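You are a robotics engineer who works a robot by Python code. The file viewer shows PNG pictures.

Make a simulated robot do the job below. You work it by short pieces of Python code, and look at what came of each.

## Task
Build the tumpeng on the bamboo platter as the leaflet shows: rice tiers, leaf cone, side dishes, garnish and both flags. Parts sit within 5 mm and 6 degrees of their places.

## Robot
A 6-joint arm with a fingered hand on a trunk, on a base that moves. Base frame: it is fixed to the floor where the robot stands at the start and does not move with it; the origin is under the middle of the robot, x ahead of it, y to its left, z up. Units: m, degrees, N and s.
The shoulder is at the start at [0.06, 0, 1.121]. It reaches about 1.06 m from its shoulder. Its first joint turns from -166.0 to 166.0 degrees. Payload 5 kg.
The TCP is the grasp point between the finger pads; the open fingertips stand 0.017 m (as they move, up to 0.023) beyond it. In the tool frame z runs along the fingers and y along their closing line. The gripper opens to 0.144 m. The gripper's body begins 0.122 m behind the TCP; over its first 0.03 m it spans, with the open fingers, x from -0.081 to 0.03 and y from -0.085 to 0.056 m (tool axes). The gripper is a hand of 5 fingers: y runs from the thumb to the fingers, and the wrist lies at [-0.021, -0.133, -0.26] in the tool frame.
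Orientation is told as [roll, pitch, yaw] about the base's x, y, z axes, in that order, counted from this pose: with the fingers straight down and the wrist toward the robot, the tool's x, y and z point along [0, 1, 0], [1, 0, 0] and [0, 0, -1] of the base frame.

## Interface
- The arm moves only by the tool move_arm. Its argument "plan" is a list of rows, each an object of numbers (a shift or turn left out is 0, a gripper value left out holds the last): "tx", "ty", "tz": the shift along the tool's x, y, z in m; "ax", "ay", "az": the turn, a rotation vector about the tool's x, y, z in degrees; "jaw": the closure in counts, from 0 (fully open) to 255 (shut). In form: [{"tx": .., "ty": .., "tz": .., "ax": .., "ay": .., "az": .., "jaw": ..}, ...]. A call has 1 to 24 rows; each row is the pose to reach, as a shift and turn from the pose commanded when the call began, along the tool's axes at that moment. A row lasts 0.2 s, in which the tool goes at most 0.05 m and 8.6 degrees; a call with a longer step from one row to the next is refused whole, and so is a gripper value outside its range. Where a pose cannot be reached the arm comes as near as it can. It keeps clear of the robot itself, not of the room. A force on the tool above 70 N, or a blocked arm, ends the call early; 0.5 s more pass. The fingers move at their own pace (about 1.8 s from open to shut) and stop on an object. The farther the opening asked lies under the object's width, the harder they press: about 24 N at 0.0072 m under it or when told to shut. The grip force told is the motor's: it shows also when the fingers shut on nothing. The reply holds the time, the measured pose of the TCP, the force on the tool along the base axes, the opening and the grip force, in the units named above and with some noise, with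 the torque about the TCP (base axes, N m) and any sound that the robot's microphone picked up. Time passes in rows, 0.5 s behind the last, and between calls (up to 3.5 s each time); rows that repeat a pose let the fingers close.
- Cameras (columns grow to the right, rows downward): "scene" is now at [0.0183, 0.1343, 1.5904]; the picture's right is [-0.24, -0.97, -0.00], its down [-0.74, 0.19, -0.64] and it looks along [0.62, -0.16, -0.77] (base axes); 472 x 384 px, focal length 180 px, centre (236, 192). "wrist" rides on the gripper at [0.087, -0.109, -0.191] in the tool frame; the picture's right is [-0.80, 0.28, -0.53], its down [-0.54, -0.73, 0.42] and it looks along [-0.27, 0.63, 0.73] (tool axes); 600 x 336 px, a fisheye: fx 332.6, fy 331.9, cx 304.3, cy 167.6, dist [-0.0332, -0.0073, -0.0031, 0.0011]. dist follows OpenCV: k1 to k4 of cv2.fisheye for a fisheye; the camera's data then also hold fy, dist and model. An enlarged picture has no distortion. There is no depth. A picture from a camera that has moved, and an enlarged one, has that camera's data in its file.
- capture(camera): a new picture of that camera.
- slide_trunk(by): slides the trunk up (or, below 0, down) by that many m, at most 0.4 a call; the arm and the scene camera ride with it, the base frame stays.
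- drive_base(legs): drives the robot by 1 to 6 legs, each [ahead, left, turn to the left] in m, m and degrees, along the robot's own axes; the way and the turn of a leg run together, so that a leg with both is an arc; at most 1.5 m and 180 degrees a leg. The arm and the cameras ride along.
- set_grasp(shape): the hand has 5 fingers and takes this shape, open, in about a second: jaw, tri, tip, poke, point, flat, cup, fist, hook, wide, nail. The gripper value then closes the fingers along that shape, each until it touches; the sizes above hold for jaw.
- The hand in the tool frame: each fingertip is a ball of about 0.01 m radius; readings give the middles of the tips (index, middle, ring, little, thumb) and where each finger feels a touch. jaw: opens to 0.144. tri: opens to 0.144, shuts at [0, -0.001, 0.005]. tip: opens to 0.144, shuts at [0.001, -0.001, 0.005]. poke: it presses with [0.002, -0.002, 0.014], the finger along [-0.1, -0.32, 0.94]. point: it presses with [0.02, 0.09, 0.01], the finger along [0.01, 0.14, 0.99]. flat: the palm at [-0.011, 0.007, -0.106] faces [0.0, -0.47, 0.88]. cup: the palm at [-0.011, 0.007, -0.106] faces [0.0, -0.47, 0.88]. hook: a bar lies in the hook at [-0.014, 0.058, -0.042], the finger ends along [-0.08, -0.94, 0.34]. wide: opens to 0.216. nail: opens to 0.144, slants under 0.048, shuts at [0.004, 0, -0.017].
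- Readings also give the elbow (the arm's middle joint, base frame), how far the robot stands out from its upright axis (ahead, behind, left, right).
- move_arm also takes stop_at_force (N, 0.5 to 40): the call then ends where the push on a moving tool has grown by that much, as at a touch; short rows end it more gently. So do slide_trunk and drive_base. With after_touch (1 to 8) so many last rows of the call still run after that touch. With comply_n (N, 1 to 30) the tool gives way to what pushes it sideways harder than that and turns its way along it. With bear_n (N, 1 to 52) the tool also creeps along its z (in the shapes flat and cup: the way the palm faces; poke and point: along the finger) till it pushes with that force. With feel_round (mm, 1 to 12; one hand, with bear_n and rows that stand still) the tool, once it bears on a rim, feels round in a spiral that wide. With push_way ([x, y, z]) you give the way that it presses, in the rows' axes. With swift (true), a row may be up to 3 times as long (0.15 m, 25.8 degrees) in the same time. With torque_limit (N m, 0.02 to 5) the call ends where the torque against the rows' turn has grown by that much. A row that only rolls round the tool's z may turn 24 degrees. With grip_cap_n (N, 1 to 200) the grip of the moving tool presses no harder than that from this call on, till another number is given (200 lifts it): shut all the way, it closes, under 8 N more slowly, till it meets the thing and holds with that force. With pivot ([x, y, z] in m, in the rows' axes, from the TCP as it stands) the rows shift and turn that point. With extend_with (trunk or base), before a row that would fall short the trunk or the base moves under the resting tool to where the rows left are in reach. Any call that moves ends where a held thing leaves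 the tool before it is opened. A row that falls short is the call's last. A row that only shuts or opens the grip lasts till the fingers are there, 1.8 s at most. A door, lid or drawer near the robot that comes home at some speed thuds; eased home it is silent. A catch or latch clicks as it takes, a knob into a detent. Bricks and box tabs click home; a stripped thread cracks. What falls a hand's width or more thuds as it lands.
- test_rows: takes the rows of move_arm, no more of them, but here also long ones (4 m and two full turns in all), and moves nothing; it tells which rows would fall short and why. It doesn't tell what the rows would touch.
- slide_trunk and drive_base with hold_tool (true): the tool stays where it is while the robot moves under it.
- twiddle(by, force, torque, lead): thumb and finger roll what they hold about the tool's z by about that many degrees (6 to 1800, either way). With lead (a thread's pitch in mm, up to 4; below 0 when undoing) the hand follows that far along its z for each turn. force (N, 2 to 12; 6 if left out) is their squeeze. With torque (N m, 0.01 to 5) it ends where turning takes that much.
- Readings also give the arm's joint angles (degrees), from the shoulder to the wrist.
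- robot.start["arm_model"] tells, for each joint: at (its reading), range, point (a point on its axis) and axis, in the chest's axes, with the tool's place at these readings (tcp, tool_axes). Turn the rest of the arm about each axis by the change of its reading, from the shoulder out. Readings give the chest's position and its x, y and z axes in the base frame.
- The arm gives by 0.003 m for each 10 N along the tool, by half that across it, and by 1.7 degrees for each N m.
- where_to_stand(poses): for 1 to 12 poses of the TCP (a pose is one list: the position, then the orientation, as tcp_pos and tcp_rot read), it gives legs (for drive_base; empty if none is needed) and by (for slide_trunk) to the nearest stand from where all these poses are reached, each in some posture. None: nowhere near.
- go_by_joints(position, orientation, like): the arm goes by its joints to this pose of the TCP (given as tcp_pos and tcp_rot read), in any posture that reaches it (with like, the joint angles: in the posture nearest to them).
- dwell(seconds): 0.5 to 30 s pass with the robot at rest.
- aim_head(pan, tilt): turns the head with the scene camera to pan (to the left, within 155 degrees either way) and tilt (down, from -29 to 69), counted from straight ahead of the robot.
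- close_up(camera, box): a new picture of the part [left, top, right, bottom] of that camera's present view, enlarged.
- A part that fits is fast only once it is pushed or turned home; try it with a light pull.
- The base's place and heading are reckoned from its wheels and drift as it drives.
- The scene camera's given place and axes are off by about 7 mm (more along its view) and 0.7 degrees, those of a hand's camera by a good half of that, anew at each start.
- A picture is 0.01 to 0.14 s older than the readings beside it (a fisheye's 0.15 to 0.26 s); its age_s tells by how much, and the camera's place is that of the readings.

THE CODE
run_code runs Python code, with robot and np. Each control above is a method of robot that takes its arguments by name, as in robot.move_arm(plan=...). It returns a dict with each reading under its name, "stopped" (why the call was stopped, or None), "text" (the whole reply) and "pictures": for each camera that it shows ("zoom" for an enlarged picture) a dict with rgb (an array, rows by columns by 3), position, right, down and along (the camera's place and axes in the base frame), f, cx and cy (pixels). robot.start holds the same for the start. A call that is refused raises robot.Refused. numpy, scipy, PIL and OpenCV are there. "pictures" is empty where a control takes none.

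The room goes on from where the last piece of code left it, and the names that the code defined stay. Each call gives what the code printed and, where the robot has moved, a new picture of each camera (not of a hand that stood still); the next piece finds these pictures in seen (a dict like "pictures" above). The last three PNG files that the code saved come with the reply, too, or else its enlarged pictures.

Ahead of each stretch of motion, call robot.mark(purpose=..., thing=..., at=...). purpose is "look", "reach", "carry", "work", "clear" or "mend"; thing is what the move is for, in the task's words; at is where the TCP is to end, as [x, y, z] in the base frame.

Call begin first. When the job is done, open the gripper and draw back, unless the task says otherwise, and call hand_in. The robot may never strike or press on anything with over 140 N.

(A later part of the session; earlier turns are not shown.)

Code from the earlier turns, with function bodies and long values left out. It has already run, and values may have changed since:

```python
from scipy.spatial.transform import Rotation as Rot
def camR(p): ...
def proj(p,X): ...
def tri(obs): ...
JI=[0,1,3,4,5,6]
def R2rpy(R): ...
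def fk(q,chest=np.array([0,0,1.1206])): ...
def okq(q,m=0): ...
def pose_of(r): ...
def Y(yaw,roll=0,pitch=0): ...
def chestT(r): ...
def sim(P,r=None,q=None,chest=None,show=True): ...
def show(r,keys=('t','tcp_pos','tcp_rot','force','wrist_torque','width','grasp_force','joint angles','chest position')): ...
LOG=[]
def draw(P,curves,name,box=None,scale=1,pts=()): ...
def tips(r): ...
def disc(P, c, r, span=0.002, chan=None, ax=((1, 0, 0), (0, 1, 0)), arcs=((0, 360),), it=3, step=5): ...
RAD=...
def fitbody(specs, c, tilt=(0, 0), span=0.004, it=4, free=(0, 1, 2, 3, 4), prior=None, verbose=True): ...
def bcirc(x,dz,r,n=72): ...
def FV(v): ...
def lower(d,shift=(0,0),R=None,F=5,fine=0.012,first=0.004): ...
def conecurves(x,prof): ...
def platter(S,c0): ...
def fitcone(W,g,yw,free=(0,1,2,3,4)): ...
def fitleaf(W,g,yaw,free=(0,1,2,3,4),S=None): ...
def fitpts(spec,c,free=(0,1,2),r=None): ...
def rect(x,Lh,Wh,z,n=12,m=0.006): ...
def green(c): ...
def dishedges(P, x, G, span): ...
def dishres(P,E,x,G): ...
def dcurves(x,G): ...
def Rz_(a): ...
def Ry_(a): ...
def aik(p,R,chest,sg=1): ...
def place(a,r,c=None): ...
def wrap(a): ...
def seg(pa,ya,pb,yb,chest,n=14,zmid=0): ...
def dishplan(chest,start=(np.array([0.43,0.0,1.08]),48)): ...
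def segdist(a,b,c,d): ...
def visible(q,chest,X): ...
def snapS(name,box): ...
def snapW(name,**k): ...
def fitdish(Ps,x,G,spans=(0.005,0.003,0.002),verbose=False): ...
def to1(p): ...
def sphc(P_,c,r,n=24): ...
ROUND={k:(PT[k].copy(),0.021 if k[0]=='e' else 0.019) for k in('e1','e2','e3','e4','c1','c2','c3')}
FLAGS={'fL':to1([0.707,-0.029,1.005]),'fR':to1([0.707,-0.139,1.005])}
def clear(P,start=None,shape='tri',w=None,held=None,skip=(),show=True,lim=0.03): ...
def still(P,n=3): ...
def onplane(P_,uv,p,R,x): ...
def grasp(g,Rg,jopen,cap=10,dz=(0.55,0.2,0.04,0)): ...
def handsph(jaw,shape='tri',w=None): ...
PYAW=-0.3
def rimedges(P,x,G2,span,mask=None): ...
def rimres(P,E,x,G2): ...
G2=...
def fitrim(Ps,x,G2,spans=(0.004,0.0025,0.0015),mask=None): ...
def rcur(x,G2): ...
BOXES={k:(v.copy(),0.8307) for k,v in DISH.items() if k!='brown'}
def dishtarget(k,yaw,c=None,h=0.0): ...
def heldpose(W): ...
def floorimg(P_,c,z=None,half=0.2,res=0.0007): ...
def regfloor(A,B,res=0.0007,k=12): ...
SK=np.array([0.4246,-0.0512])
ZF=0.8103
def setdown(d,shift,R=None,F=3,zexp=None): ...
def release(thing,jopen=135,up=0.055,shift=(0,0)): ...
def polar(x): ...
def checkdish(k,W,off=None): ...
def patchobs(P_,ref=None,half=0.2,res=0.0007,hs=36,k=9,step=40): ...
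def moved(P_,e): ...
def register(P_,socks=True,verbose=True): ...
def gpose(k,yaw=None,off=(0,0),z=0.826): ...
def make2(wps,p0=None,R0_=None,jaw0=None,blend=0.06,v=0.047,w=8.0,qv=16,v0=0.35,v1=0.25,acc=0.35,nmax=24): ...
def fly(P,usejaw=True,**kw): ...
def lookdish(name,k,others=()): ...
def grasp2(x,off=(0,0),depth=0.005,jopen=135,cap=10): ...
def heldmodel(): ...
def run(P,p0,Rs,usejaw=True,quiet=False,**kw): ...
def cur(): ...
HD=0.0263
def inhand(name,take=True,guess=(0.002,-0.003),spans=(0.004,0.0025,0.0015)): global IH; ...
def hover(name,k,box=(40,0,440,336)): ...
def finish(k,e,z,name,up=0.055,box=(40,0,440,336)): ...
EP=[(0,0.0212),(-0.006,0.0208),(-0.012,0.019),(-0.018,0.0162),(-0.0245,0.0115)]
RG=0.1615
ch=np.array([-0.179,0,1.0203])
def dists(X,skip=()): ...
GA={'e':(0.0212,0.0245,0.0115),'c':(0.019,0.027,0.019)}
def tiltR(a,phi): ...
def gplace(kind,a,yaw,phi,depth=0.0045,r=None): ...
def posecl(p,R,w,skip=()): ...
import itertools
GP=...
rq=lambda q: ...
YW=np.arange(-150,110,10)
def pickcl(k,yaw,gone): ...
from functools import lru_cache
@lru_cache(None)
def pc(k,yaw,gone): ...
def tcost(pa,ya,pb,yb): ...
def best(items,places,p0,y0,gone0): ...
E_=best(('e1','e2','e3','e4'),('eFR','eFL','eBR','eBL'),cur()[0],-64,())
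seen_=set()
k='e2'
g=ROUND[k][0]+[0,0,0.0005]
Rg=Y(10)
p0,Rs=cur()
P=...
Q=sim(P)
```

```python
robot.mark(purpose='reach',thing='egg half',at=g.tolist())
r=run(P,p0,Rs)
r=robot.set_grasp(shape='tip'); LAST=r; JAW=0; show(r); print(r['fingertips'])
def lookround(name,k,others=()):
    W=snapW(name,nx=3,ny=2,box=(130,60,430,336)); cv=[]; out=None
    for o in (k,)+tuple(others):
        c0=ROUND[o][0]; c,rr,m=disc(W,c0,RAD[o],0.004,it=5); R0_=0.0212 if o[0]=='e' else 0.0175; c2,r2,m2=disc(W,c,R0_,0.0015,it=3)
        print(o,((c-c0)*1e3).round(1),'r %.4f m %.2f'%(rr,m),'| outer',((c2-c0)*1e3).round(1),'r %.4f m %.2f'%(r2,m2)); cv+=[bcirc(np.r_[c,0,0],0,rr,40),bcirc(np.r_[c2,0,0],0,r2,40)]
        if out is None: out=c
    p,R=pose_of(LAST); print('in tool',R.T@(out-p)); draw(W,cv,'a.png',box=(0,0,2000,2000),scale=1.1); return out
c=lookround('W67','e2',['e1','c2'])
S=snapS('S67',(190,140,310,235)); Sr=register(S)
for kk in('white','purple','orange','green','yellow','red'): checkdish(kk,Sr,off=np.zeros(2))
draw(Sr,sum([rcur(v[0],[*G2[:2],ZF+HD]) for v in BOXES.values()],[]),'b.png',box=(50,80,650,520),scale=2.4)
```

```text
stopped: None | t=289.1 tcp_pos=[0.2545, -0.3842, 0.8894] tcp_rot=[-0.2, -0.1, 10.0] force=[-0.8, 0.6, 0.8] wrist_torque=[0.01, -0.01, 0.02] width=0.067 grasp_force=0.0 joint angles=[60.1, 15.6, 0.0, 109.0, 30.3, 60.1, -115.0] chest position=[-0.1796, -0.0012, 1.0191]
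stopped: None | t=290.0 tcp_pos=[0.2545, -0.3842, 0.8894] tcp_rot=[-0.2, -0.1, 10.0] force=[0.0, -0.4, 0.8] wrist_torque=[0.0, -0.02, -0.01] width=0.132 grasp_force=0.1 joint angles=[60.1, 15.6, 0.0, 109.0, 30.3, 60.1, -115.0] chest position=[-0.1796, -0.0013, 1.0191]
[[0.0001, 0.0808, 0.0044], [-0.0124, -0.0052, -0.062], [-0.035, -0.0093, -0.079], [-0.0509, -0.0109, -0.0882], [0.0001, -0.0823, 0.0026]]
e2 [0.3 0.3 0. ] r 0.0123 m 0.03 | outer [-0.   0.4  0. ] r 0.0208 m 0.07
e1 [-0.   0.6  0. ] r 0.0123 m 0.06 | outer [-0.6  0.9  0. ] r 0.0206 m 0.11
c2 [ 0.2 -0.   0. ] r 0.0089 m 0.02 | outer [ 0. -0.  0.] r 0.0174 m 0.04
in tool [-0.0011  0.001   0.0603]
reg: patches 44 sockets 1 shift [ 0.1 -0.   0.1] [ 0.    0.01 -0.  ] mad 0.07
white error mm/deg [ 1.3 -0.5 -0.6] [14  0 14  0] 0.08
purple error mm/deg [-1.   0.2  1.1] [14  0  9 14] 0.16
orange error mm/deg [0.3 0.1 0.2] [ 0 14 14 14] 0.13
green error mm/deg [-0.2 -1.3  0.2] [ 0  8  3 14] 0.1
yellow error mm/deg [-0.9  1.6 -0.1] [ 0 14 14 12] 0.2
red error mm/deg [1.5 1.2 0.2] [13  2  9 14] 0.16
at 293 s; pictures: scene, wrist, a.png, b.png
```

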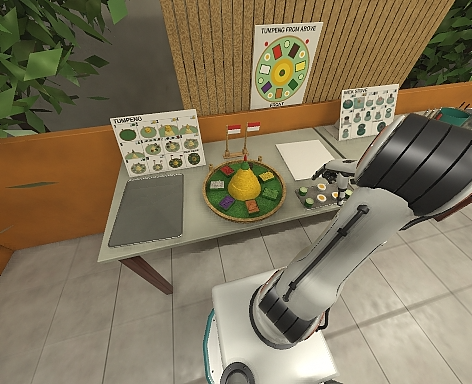

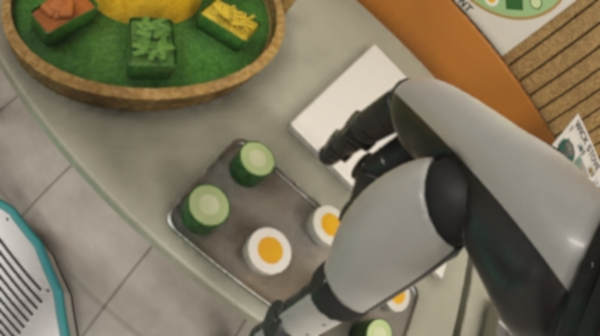

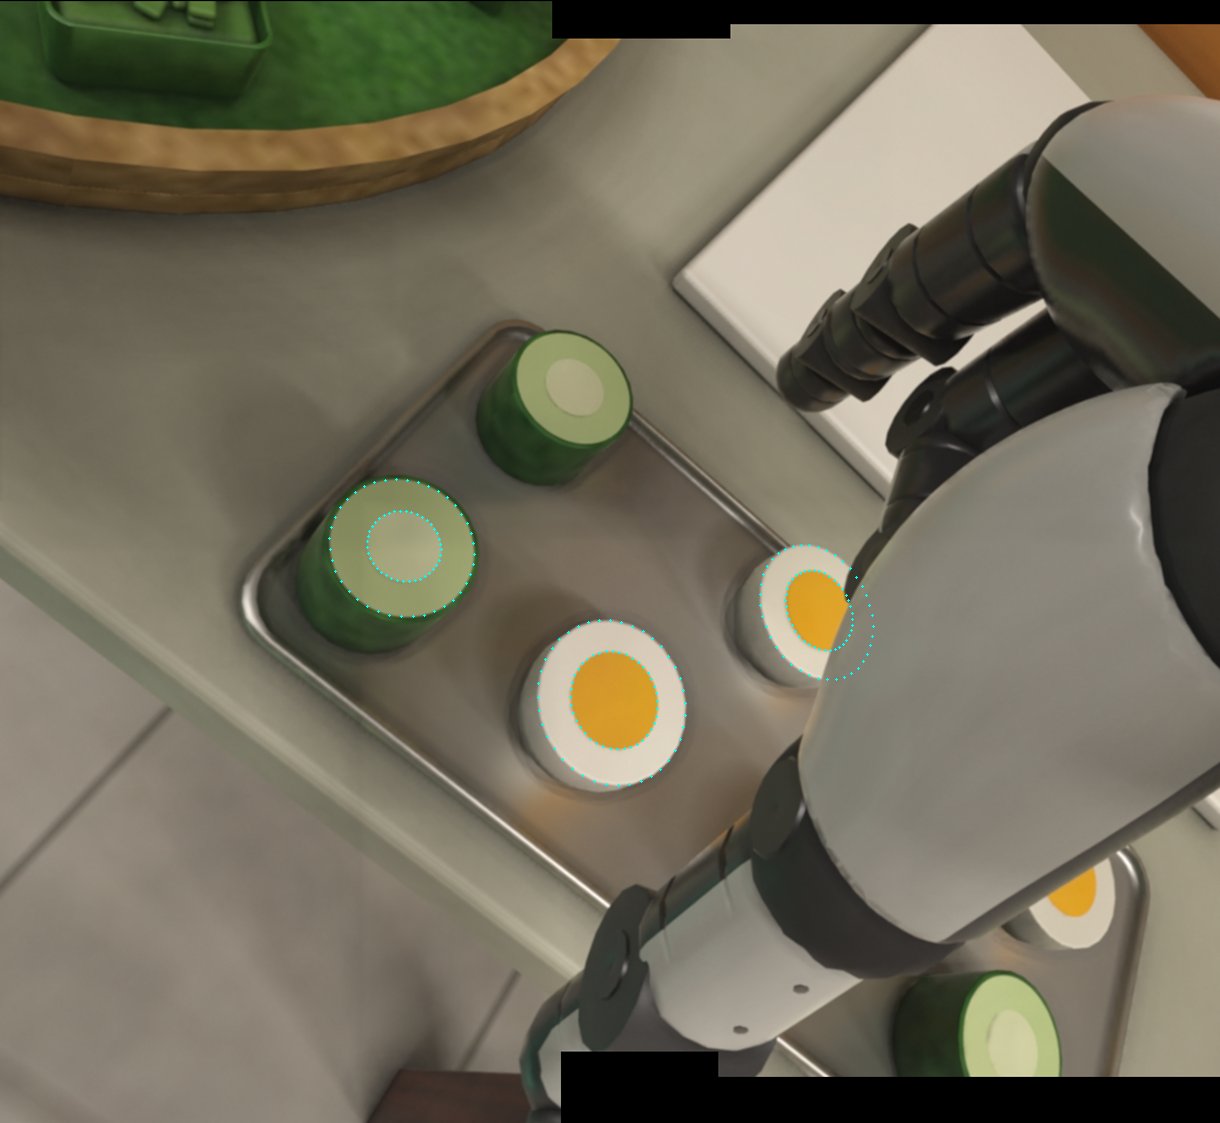

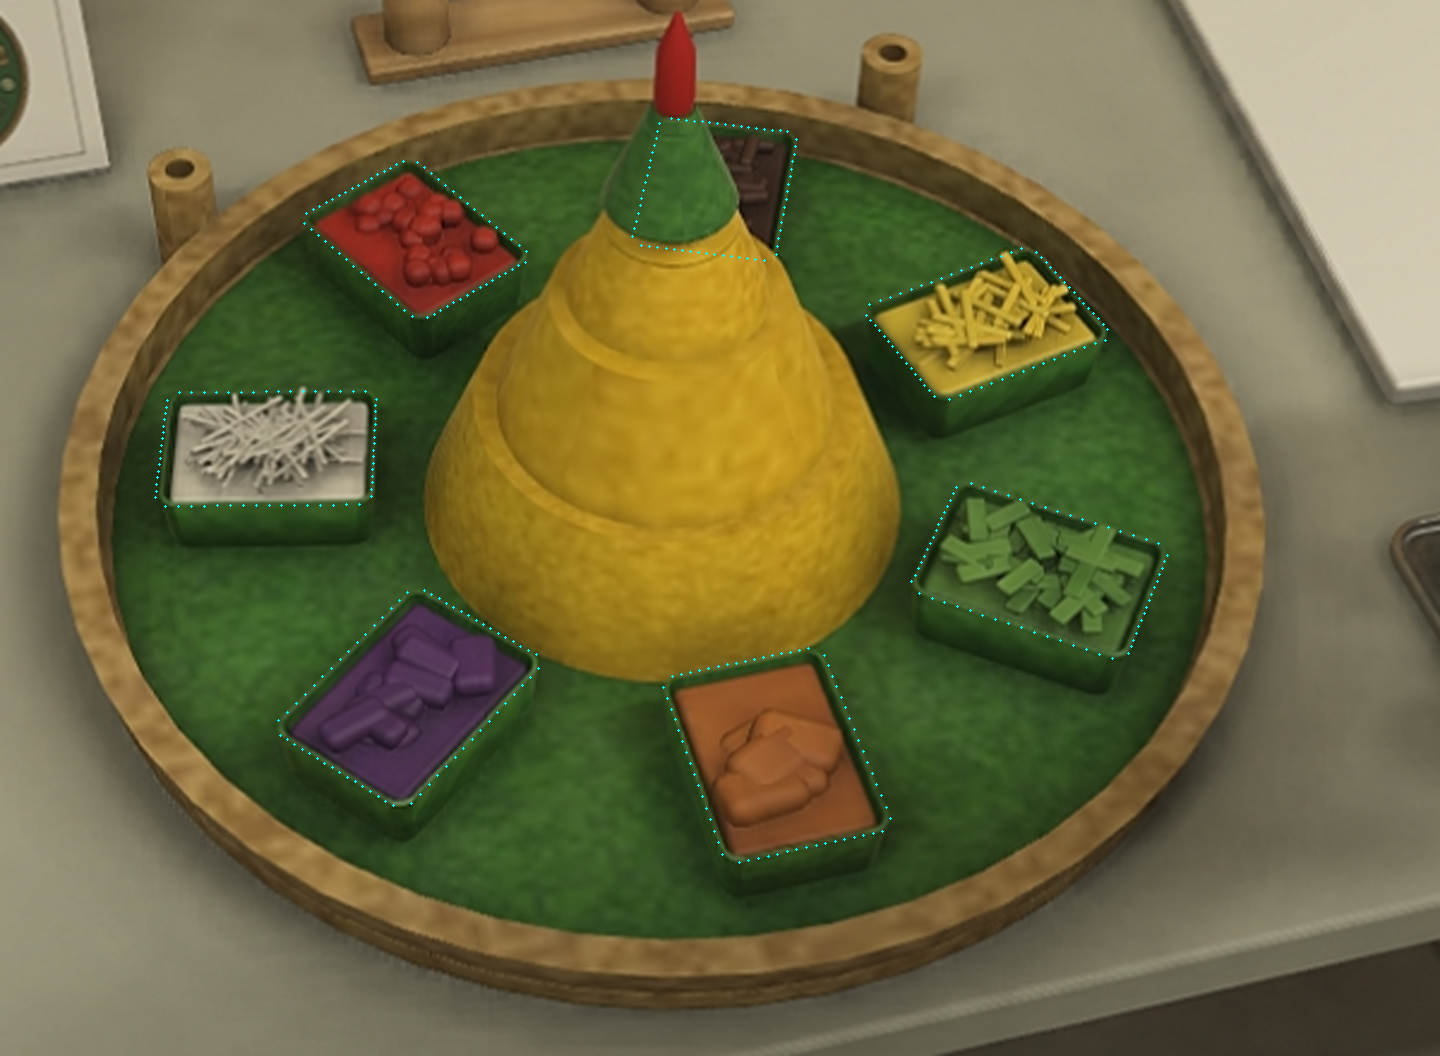

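```python
def pinch(c,k,jopen=152,dz=0.0,cap=8,offs=(0.022,0.012,0.004,0)):
    p0,Rs=cur(); g=c+[0,0,dz]+Rs@[-0.0005,0,0]; d=p0-g; P=[]
    for i,o in enumerate(offs): P.append((g+np.r_[d[:2]*max(0,0.5-0.25*i),o],Rs,jopen))
    P+=[(g,Rs,255),(g,Rs,255)]; sim(P); clear(P[:-2],shape='tip',skip=(k,),lim=0.02,start=(p0,Rs,jopen)); r=run(P,p0,Rs,grip_cap_n=cap); print([r['fingertips'][i] for i in(0,1,4)]); return r
r=pinch(c,'e2',offs=(0.056,0.05,0.043,0.035,0.027,0.018,0.009,0.003,0))
def inhandr(name,k,take=True):
    global IH
    W=snapW(name,nx=2,ny=2,box=(200,130,400,336)) if take else FV(name); p,R=pose_of(LAST); zt=ROUND[k][0][2]
    g=p+R@[0,-0.001,0]; g[2]=zt; c,rr,m=disc(W,g,RAD[k],0.004,it=5); Rc=camR(W)
    IH=dict(W=W,k=k,cam=(Rc.T@(c-W['position']),Rc.T),tool=(R.T@(c-p),R.T),r=rr)
    print(k,c.round(4),'r %.4f m %.2f'%(rr,m),'in tool',IH['tool'][0].round(4))
    draw(W,[bcirc(np.r_[c,0,0],0,rr,40),bcirc(np.r_[c,0,0],0,GA[k[0]][0],60)],'a.png',box=(100,100,600,600),scale=1.8); return c
c=inhandr('W68','e2')
```

```text
rows 11 min [  60.   16.    0.  109.   30.   54. -121.] max [  60.   21.    0.  111.   37.   60. -115.] step [0. 1. 0. 0. 1. 1. 1.] end [  60.   21.    0.  111.   37.   54. -121.] OK
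clear: {'c1': (20, 8, [0.004, 0.051, -0.012])}
stopped: None | t=298.8 tcp_pos=[0.2559, -0.3866, 0.8268] tcp_rot=[-0.2, -0.1, 10.0] force=[-1.0, -0.2, 0.9] wrist_torque=[0.03, -0.01, 0.02] width=0.0351 grasp_force=8.5 joint angles=[59.9, 21.3, 0.0, 110.9, 37.1, 54.1, -120.7] chest position=[-0.1795, -0.0013, 1.0191]
  > touch: [[0.0, 0.0178, 0.0058], -, -, -, [0.0, -0.0226, 0.0045]]
[[-0.0007, 0.0261, 0.0059], [-0.0122, -0.0054, -0.0785], [0.0009, -0.0317, 0.0046]]
e2 [ 0.2567 -0.3865  0.8291] r 0.0126 m 0.07 in tool [-0.0001  0.0008 -0.0023]
at 299 s; pictures: scene, wrist, a.png
```

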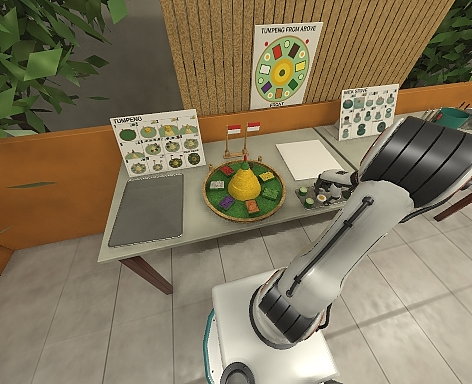

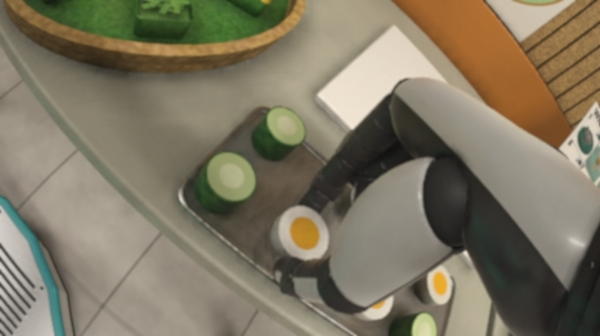

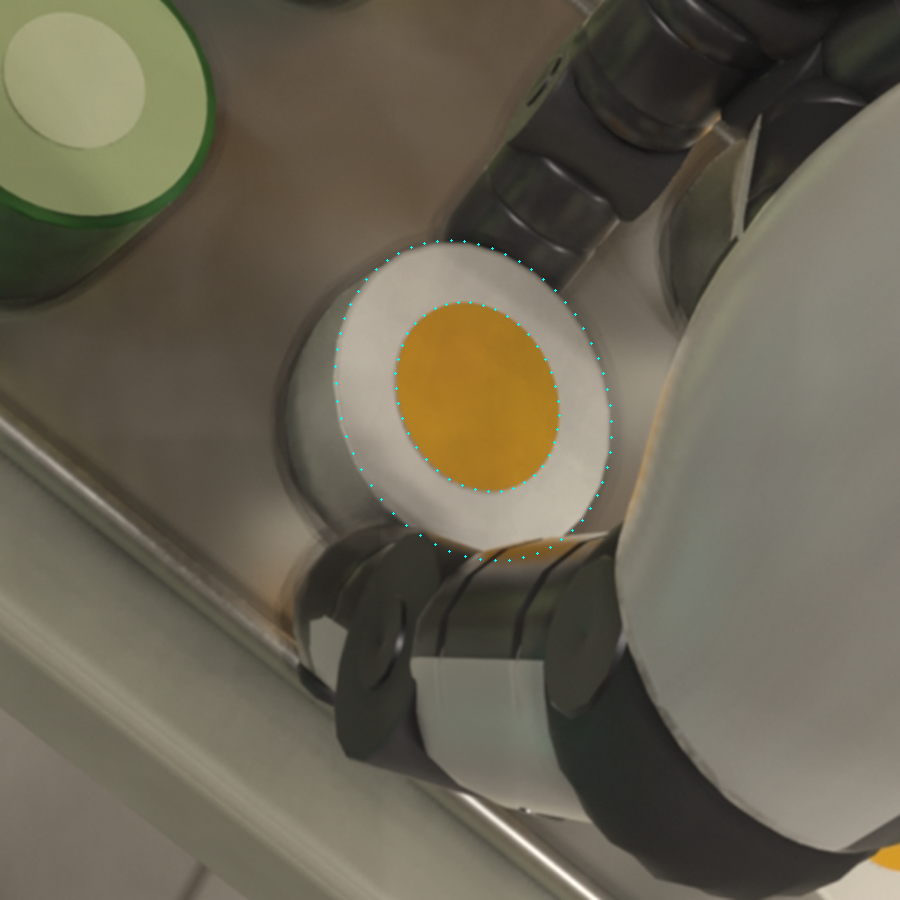

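```python
def fitround(W,kind,c,Rb=np.eye(3),yaw=None,verbose=True,prior=(0.006,0.006,0.006,0.15,0.15)):
    yaw=R2rpy(pose_of(LAST)[1])[2] if yaw is None else yaw; u=Rb[:,2]; t=np.degrees([-u[1],u[0]])
    ri,ro=(0.01233,0.0208) if kind=='e' else (0.0089,0.01745)
    return fitbody([(W,0,ri,[(0,360)],None),(W,0,ro,[(yaw-110,yaw+150)],None)],c,tilt=t,span=0.002,it=6,prior=prior,verbose=verbose)
p,R=pose_of(LAST); W=FV('W68'); x=fitround(W,'e',c); print(R.T@(x[:3]-p))
x0=fitround(FV('W67'),'e',ROUND['e2'][0]); x1=fitround(W,'c',ROUND['c2'][0]); print(ROUND['c2'][0])
S=snapS('S68',(295,170,345,215))
draw(S,[bcirc(x,0,0.0208,60),bcirc(np.r_[ROUND['e2'][0],0,0],-0.0245,0.0115,40)],'b.png',box=(60,60,260,240),scale=5)
draw(W,[bcirc(x,0,0.01233,40),bcirc(x,0,0.0208,60)]+[bcirc(x,dz,r_,60) for dz,r_ in EP[2:]],'a.png',box=(200,180,500,480),scale=3)
```

```text
body [ 0.2552 -0.3857  0.8311] tilt [-0.43 -0.5 ] mad 0.11
[ 0.0009 -0.0005 -0.0043]
body [ 0.256  -0.3853  0.8286] tilt [-0.63  0.42] mad 0.09
body [ 0.2511 -0.3205  0.8326] tilt [-0.2   0.37] mad 0.05
[ 0.2504 -0.32    0.8315]
at 299 s; pictures: b.png, a.png
```

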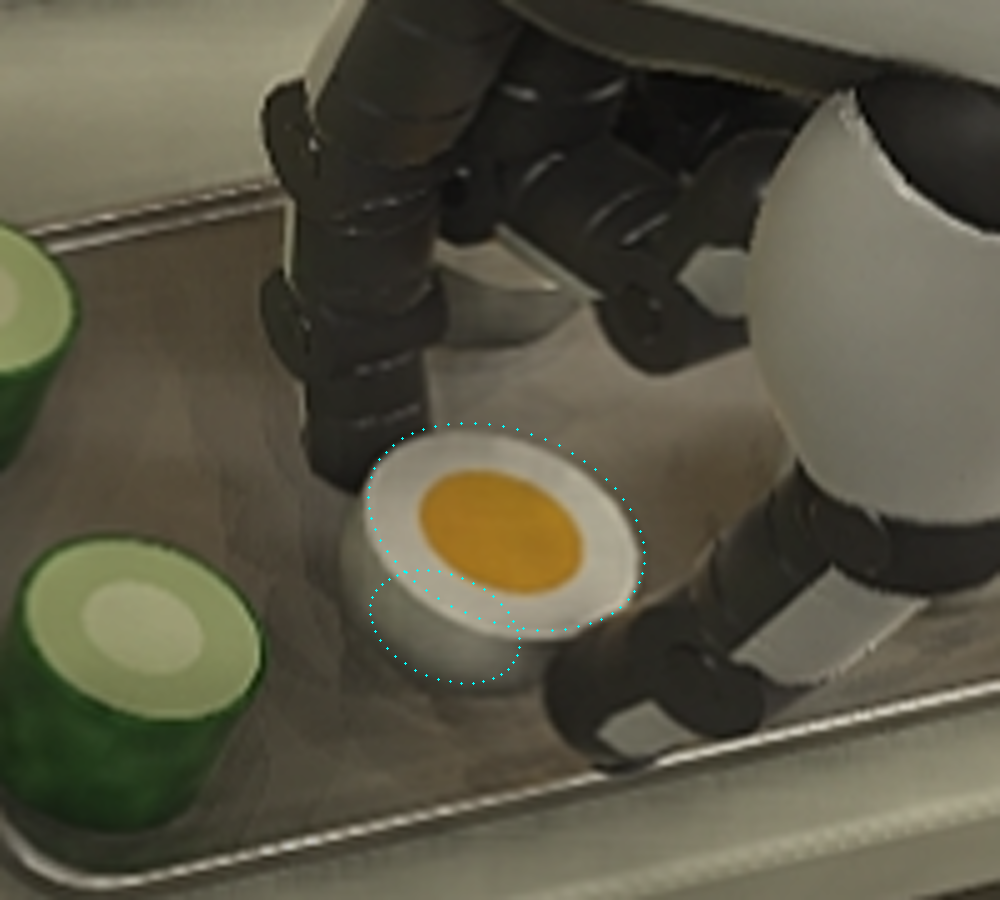

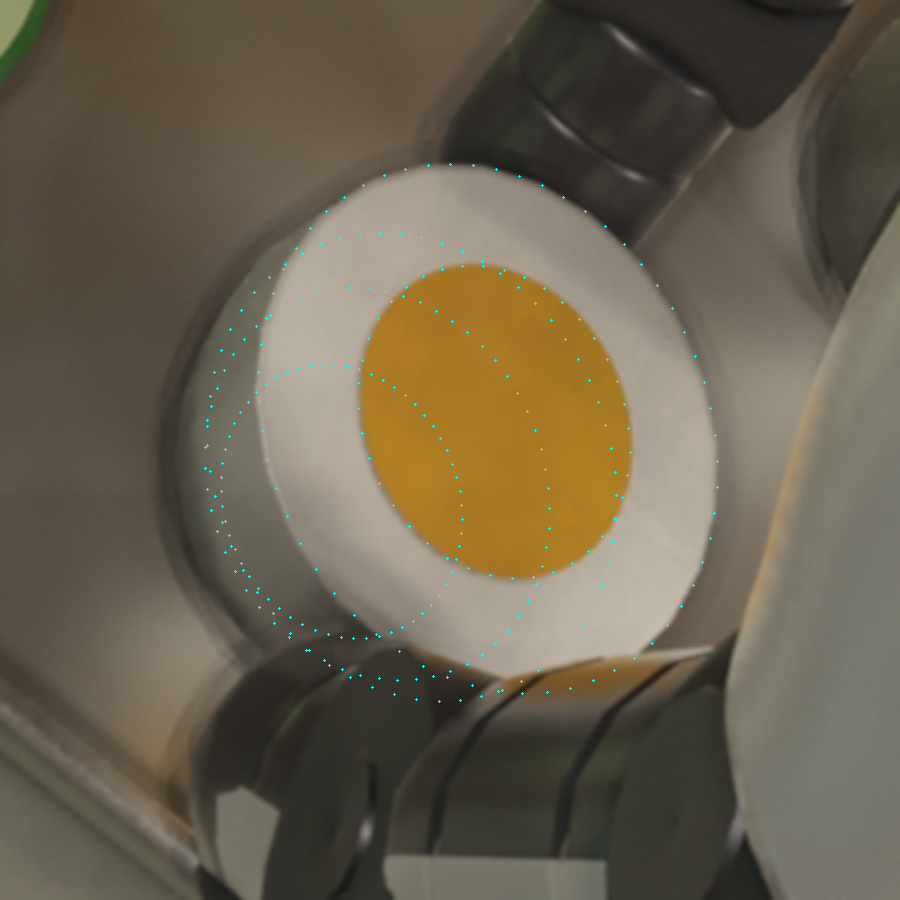

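```python
T=tips(LAST); print(T[[0,4]]); pf,Rf,_,_=fk(np.array(LAST['joint angles']),np.array(LAST['chest position'])); print('fk',pf)
dd=[]
for tg_,r_,_ in LOG[-45:]:
    c_,Rc_=chestT(r_); pf=c_+Rc_@fk(np.array(r_['joint angles']),np.zeros(3))[0]; dd.append(np.array(r_['tcp_pos'])-pf)
print(np.mean(dd,0),np.std(dd,0),np.array(dd[-3:]))
xs=disc(S,np.r_[x[:2],0.8291],0.01233,0.003,it=5); print(xs)
draw(S,[sphc(S,T[0],0.009,40),sphc(S,T[4],0.0105,40)],'b.png',box=(90,110,230,230),scale=7)
draw(W,[sphc(W,T[0],0.009,40),sphc(W,T[4],0.0105,40)],'a.png',box=(220,170,480,510),scale=3)
```

```text
[[ 0.2817 -0.3828  0.8209]
 [ 0.2245 -0.3912  0.8221]]
fk [ 0.2576 -0.385   0.828 ]
[-0.0008 -0.0007  0.0001] [0.0008 0.0009 0.0007] [[-0.001  -0.0004  0.0009]
 [-0.0002  0.0002  0.0011]
 [-0.0013 -0.0014 -0.0007]]
(array([ 0.2555, -0.3858,  0.8291]), np.float64(0.012345078781799527), np.float64(0.17436539184498107))
at 299 s; pictures: b.png, a.png
```

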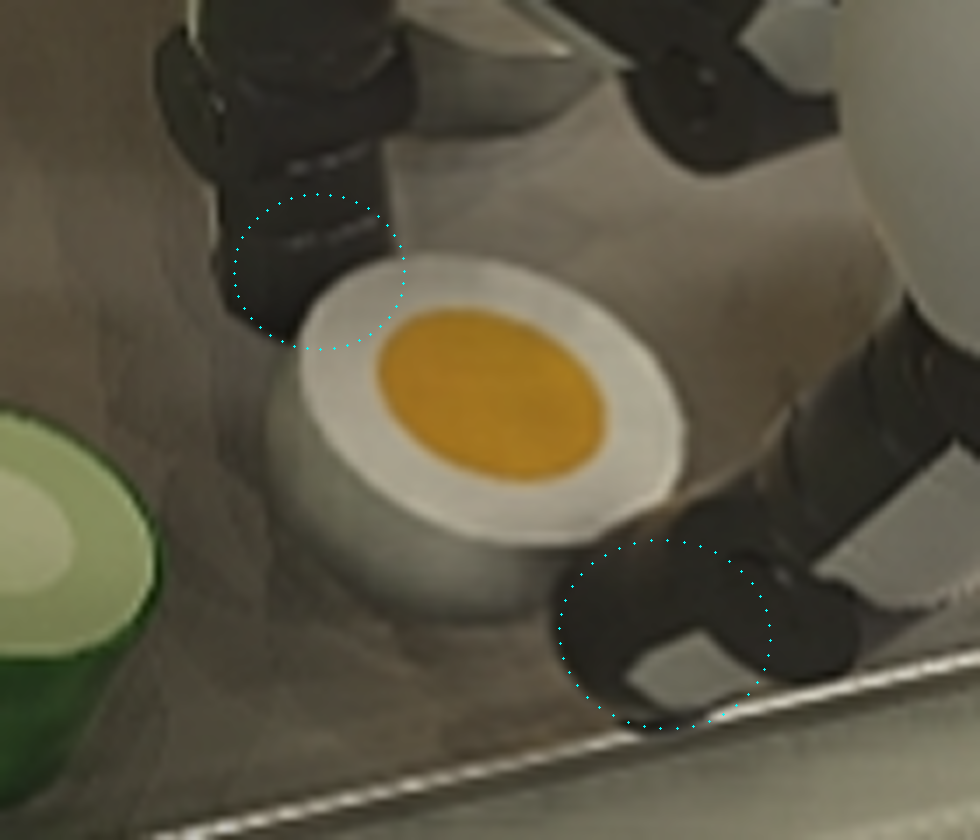

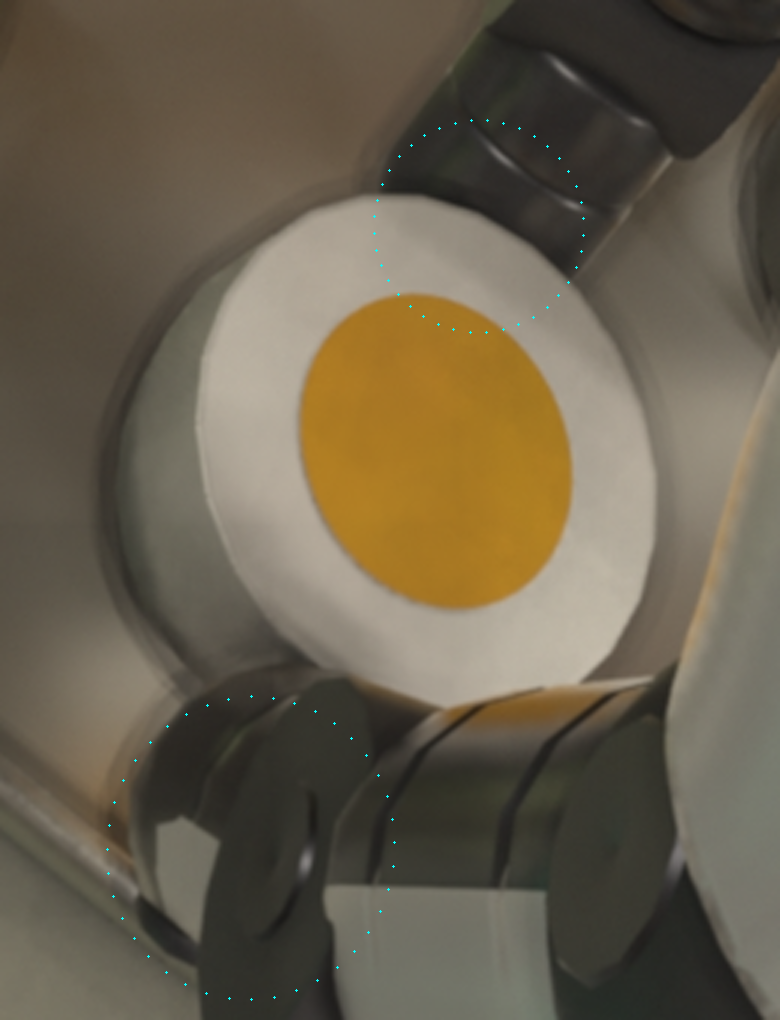

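```python
GA['e']=(0.0212,0.0247,0.014)
def setIH(W,k,x,ztool):
    # keep the camera ray to the centre, take its depth from ztool
    global IH
    p,R=pose_of(LAST); d=x[:3]-W['position']; a=(W['position']-p)@R; c=W['position']+d*(ztool-a[2])/(d@R[:,2]); Rb=Rot.from_rotvec([x[3],x[4],0]).as_matrix(); Rc=camR(W)
    IH=dict(k=k,cam=(Rc.T@(c-W['position']),Rc.T@Rb),tool=(R.T@(c-p),R.T@Rb)); print('in tool',IH['tool'][0].round(4))
setIH(W,'e2',x*[1,1,1,0,0],-0.0035)
def rheld():
    c,Rd=IH['tool']; Rr,H,rb=GA[IH['k'][0]]; a=np.linspace(0,2*np.pi,10,endpoint=False)
    return np.array([[*(c+Rd@[(r_-0.003)*np.cos(t),(r_-0.003)*np.sin(t),-z]),0.003] for t in a for r_,z in((Rr,0.003),(rb,H-0.003))])
def rtarget(n,h=0.0,phi=None,yaw=None):
    kind,a,yw,ph=GP[n]; phi=ph if phi is None else phi; yw=yw if yaw is None else yaw; Rr,H,rb=GA[kind]; T=tiltR(a,phi); Rp=T@Y(yw); c,Rd=IH['tool']
    b=np.r_[place(a+PYAW,RG-rb*(1-np.cos(np.radians(phi)))),ZF+rb*np.sin(np.radians(phi))+h]
    return b-Rp@(c-H*Rd[:,2]),Rp
for yw in(17,22,26):
    p_,R_=rtarget('eFR',phi=13,yaw=yw); print(yw,{k:round(float(v*1e3),1) for k,v in posecl(p_,R_,0.043).items() if v<0.025})
ROUND.pop('e2'); GP['eFR']=('e',25.71,21,13)
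tg,Rp=rtarget('eFR',h=0.014); p0,Rs=cur()
P=make2([(p0+[0,0,0.06],Rs),(tg+[-0.015,-0.03,0.065],tiltR(25.71,10)@Y(19)),(tg+[0,0,0.03],Rp),(tg,Rp)],blend=0.05); sim(P); b=clear(P,shape='tip',w=0.037,held=rheld(),lim=0.04)
```

```text
in tool [ 0.0006 -0.     -0.0035]
17 {'tower': 15.8, 'rim': 1.4, 'green': 7.2, 'orange': 12.0}
22 {'tower': 15.9, 'rim': 1.3, 'green': 10.7, 'orange': 8.3}
26 {'tower': 16.5, 'rim': 1.3, 'green': 13.6, 'orange': 5.7}
rows 11 min [  25.   -5.    0.  110.   16.   40. -121.] max [ 60.  21.   0. 131.  37.  58. -78.] step [6. 5. 0. 5. 4. 4. 8.] end [ 25.   0.   0. 131.  19.  40. -79.] OK
clear: {'e1': (25, 0, [0.003, 0.037, -0.006]), 'e3': (36, 0, [-0.015, -0.009, -0.0]), 'c1': (26, 0, [0.004, 0.041, -0.012]), 'c2': (27, 0, [0.019, -0.003, -0.001]), 'green': (15, 10, [0.004, 0.041, -0.012]), 'rim': (14, 10, [0.0, -0.029, 0.004]), 'orange': (15, 10, [0.004, 0.041, -0.012]), 'tower': (24, 10, [0.007, 0.05, -0.046])}
at 299 s; pictures: none, as the robot has not moved
```

```python
robot.mark(purpose='carry',thing='egg half',at=(tg-[0,0,0.014]).tolist())
r=fly(P,usejaw=False); print([r['fingertips'][i] for i in(0,1,4)])
def hoverr(name,n,box=(100,0,480,336)):
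    kind,a,yw,phi=GP[n]; Rr,H,rb=GA[kind]; W=register(snapW(name,nx=4,ny=2,box=box)); Rc=camR(W)
    c=W['position']+Rc@IH['cam'][0]; Rb=Rc@IH['cam'][1]; x=fitround(W,kind,c,Rb,prior=(0.004,0.004,0.004,0.15,0.15)); Rf=Rot.from_rotvec([x[3],x[4],0]).as_matrix()
    d=x[:3]-W['position']; c2=W['position']+d*np.linalg.norm(c-W['position'])/np.linalg.norm(d)
    t=place(a+PYAW,RG-rb*(1-np.cos(np.radians(phi)))); out=[]
    for nm,cc,u in(('rigid',c,Rb[:,2]),('ray+tilt',c2,Rf[:,2]),('free',x[:3],Rf[:,2])):
        b=cc-H*u; low=b[2]-rb*np.hypot(*u[:2])-ZF; print(nm,'to go',((t-b[:2])*1e3).round(1),'height %.1f'%(low*1e3),'axis',u.round(3)); out.append(np.r_[t-b[:2],low])
    draw(W,[bcirc(x,0,0.0208 if kind=='e' else 0.01745,60),bcirc(x,-H,rb,40),bcirc(np.r_[t,ZF,0,0],0,rb,40),bcirc(np.r_[SK,0.8277,0,0],0,0.196,400)]+sum([rcur(v[0],[*G2[:2],ZF+HD]) for v in BOXES.values()],[]),'a.png',box=(0,100,1300,1400),scale=1.1)
    return out,W
o,W=hoverr('W69','eFR')
S=register(snapS('S69',(225,160,300,230))); draw(S,[],'b.png',box=(0,0,2000,2000),scale=3)
```

```text
stopped: None | t=301.7 tcp_pos=[0.2829, -0.1173, 0.8511] tcp_rot=[-0.8, 12.9, 21.1] force=[0.0, -0.4, -1.1] wrist_torque=[-0.01, 0.02, 0.01] width=0.0341 grasp_force=8.0 joint angles=[25.0, 0.3, 0.0, 130.6, 19.4, 40.8, -79.6] chest position=[-0.1799, -0.0007, 1.0199]
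  > touch: [[0.0004, 0.0188, 0.0052], -, -, -, [-0.0012, -0.022, 0.0037]]
[[-0.0007, 0.0261, 0.0059], [-0.0117, -0.0025, -0.0834], [0.0002, -0.0312, 0.0032]]
reg: patches 16 sockets 0 shift [-1.8  0.3  0.8] [ 0.02  0.01 -0.06] mad 0.05
body [ 0.2814 -0.1165  0.8533] tilt [-6.32 11.67] mad 0.09
rigid to go [ 3.  -1.6] height 15.3 axis [0.205 0.093 0.974]
ray+tilt to go [ 2.5 -1. ] height 15.5 axis [0.202 0.109 0.973]
free to go [ 2.7 -1.1] height 15.8 axis [0.202 0.109 0.973]
reg: patches 17 sockets 0 shift [-0.1  0.3 -0.2] [-0.04 -0.01  0.  ] mad 0.04
at 302 s; pictures: scene, wrist, a.png, b.png
```

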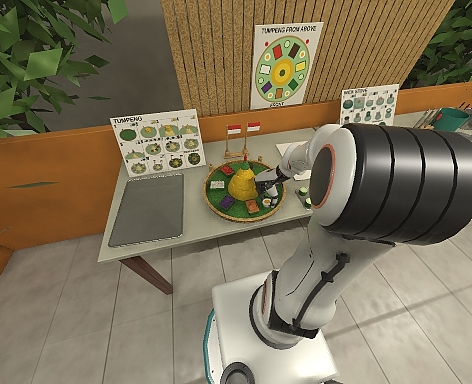

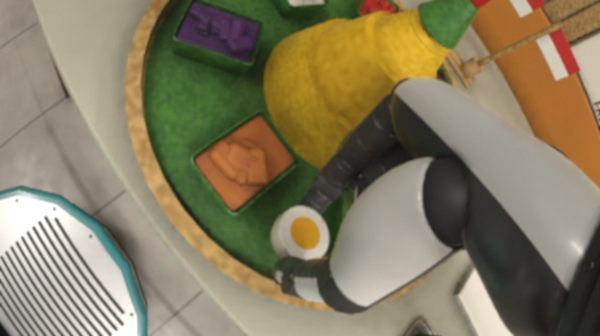

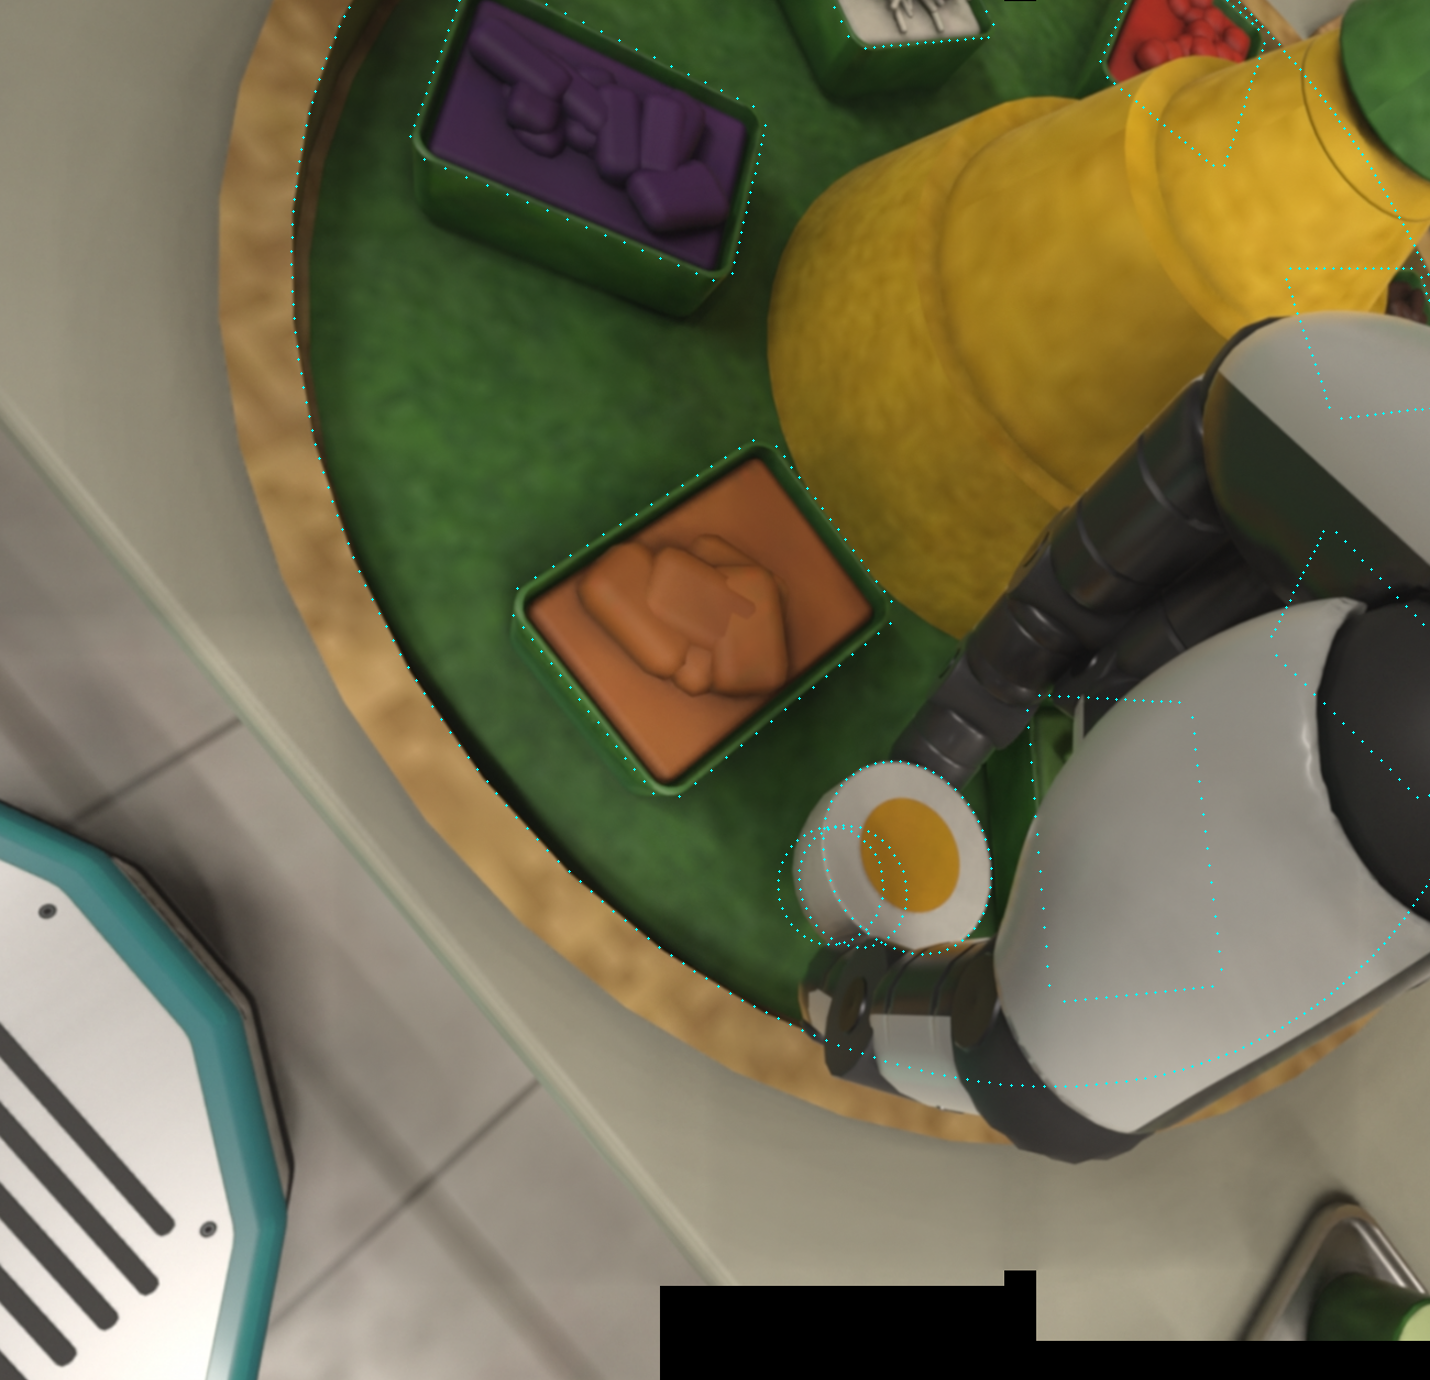

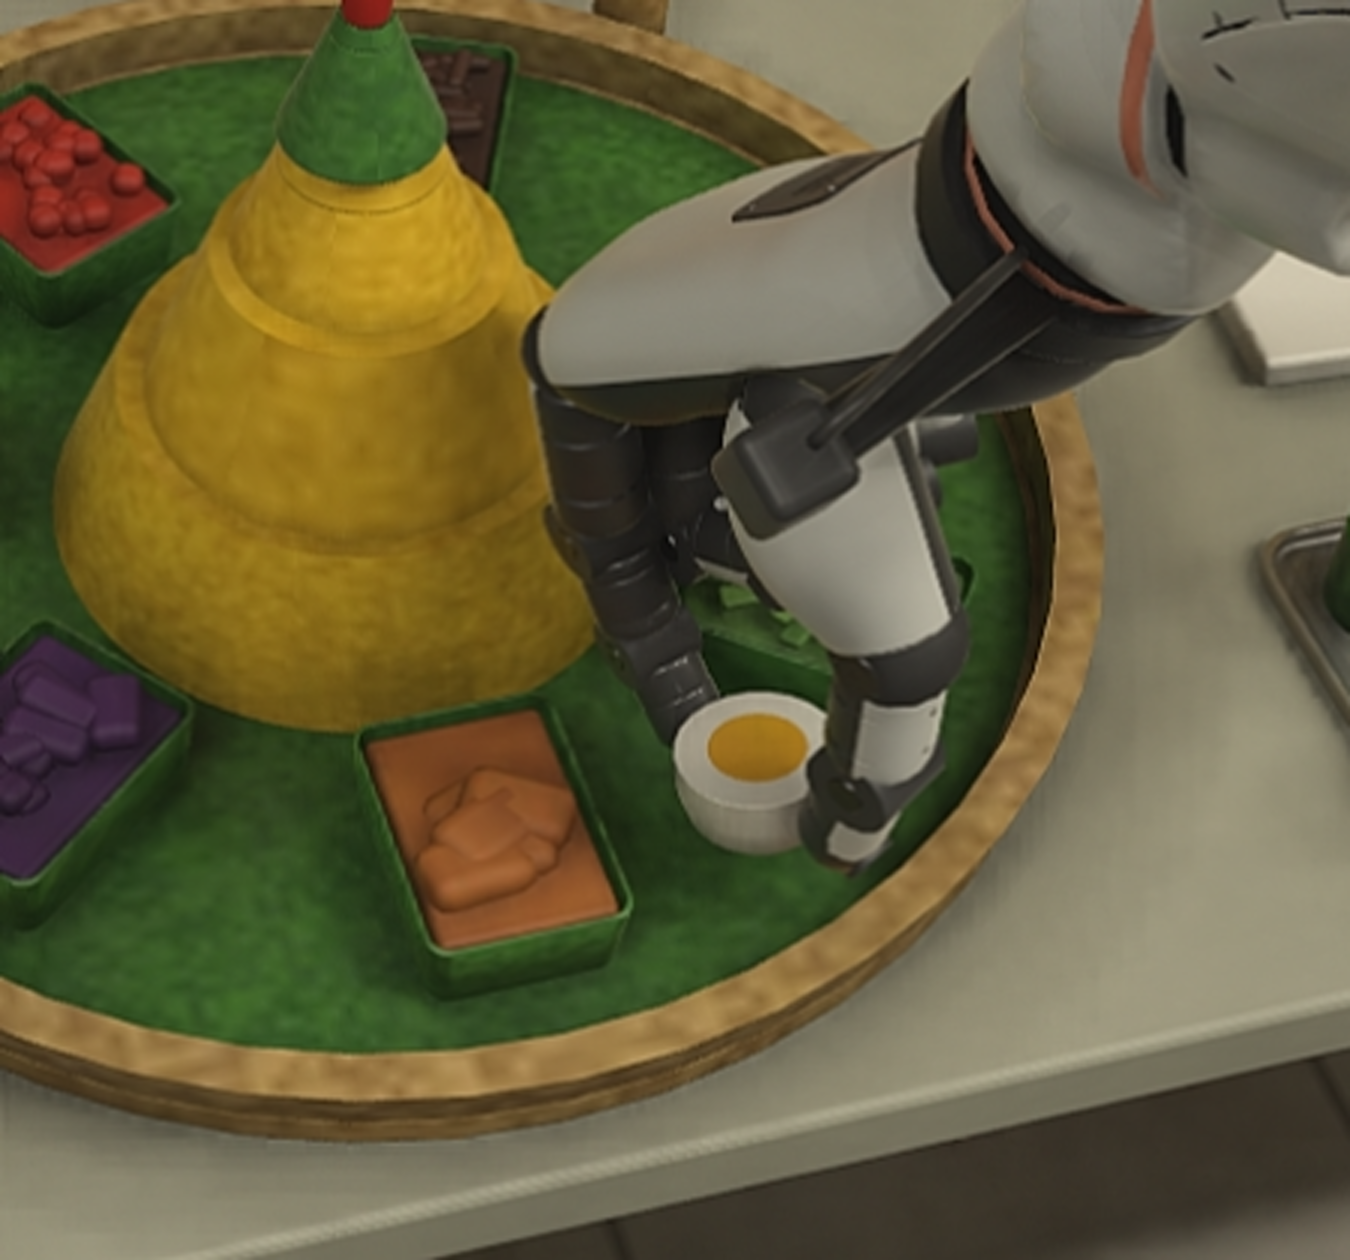

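```python
xs=disc(S,W['position']+camR(W)@IH['cam'][0],0.01233,0.003,it=5,ax=(camR(W)@IH['cam'][1]).T[:2]); cw=W['position']+camR(W)@IH['cam'][0]
print(xs,cw,tri([(S,proj(S,xs[0])[0]),(W,proj(W,cw)[0])]))
r=lower(0.020,(0.0026,-0.0011),F=2,fine=0.020); print([r['fingertips'][i] for i in(0,4)])
```

```text
(array([ 0.282 , -0.1171,  0.8526]), np.float64(0.012358740699771362), np.float64(0.20126022559413276)) [ 0.2811 -0.1165  0.8528] (array([ 0.2795, -0.1155,  0.8563]), [np.float64(0.1), np.float64(0.1)])
rows 6 min [ 25.   0.   0. 130.  19.  38. -81.] max [ 25.   3.   0. 131.  22.  41. -79.] step [0. 0. 0. 0. 1. 1. 0.] end [ 25.   3.   0. 131.  22.  38. -81.] OK
stopped: stopped in row 6: the force on the tool changed by as much as was asked; the commanded pose now lies on the row's line, as far along as the tool got | t=303.5 tcp_pos=[0.2867, -0.1194, 0.8355] tcp_rot=[-0.8, 12.8, 21.1] force=[0.1, -0.6, 0.6] wrist_torque=[-0.05, -0.01, -0.01] width=0.0343 grasp_force=8.2 joint angles=[25.1, 2.5, 0.0, 130.7, 21.9, 38.4, -81.2] chest position=[-0.1799, -0.0008, 1.0198]
  > touch: [[-0.0003, 0.0187, 0.0058], -, -, -, [-0.0011, -0.0229, 0.0037]]
[[-0.0007, 0.0261, 0.0059], [-0.001, -0.0316, 0.0042]]
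at 304 s; pictures: scene, wrist
```

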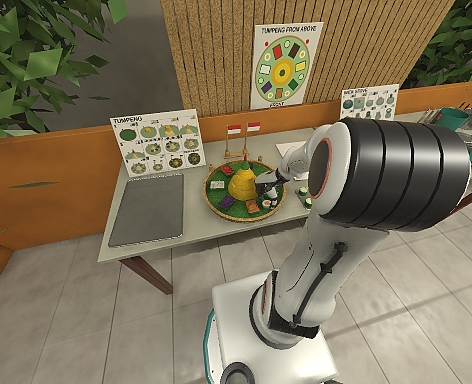

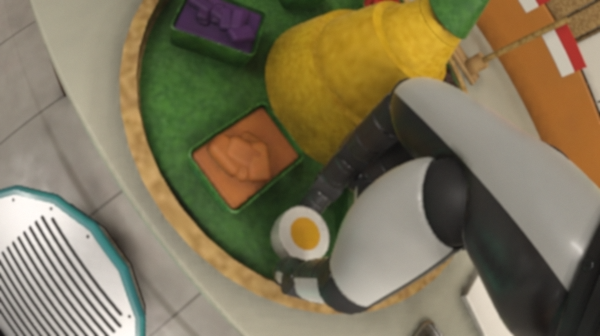

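```python
o,W=hoverr('W70','eFR')
```

```text
reg: patches 12 sockets 0 shift [-2.6  0.4  1.7] [ 0.08 -0.03  0.03] mad 0.08
body [ 0.2843 -0.1187  0.8387] tilt [-5.86 11.25] mad 0.10
rigid to go [-0.5  0.3] height 0.2 axis [0.203 0.093 0.975]
ray+tilt to go [-0.8  1. ] height 0.5 axis [0.195 0.101 0.976]
free to go [-0.4  0.8] height 1.2 axis [0.195 0.101 0.976]
at 304 s; pictures: a.png
```

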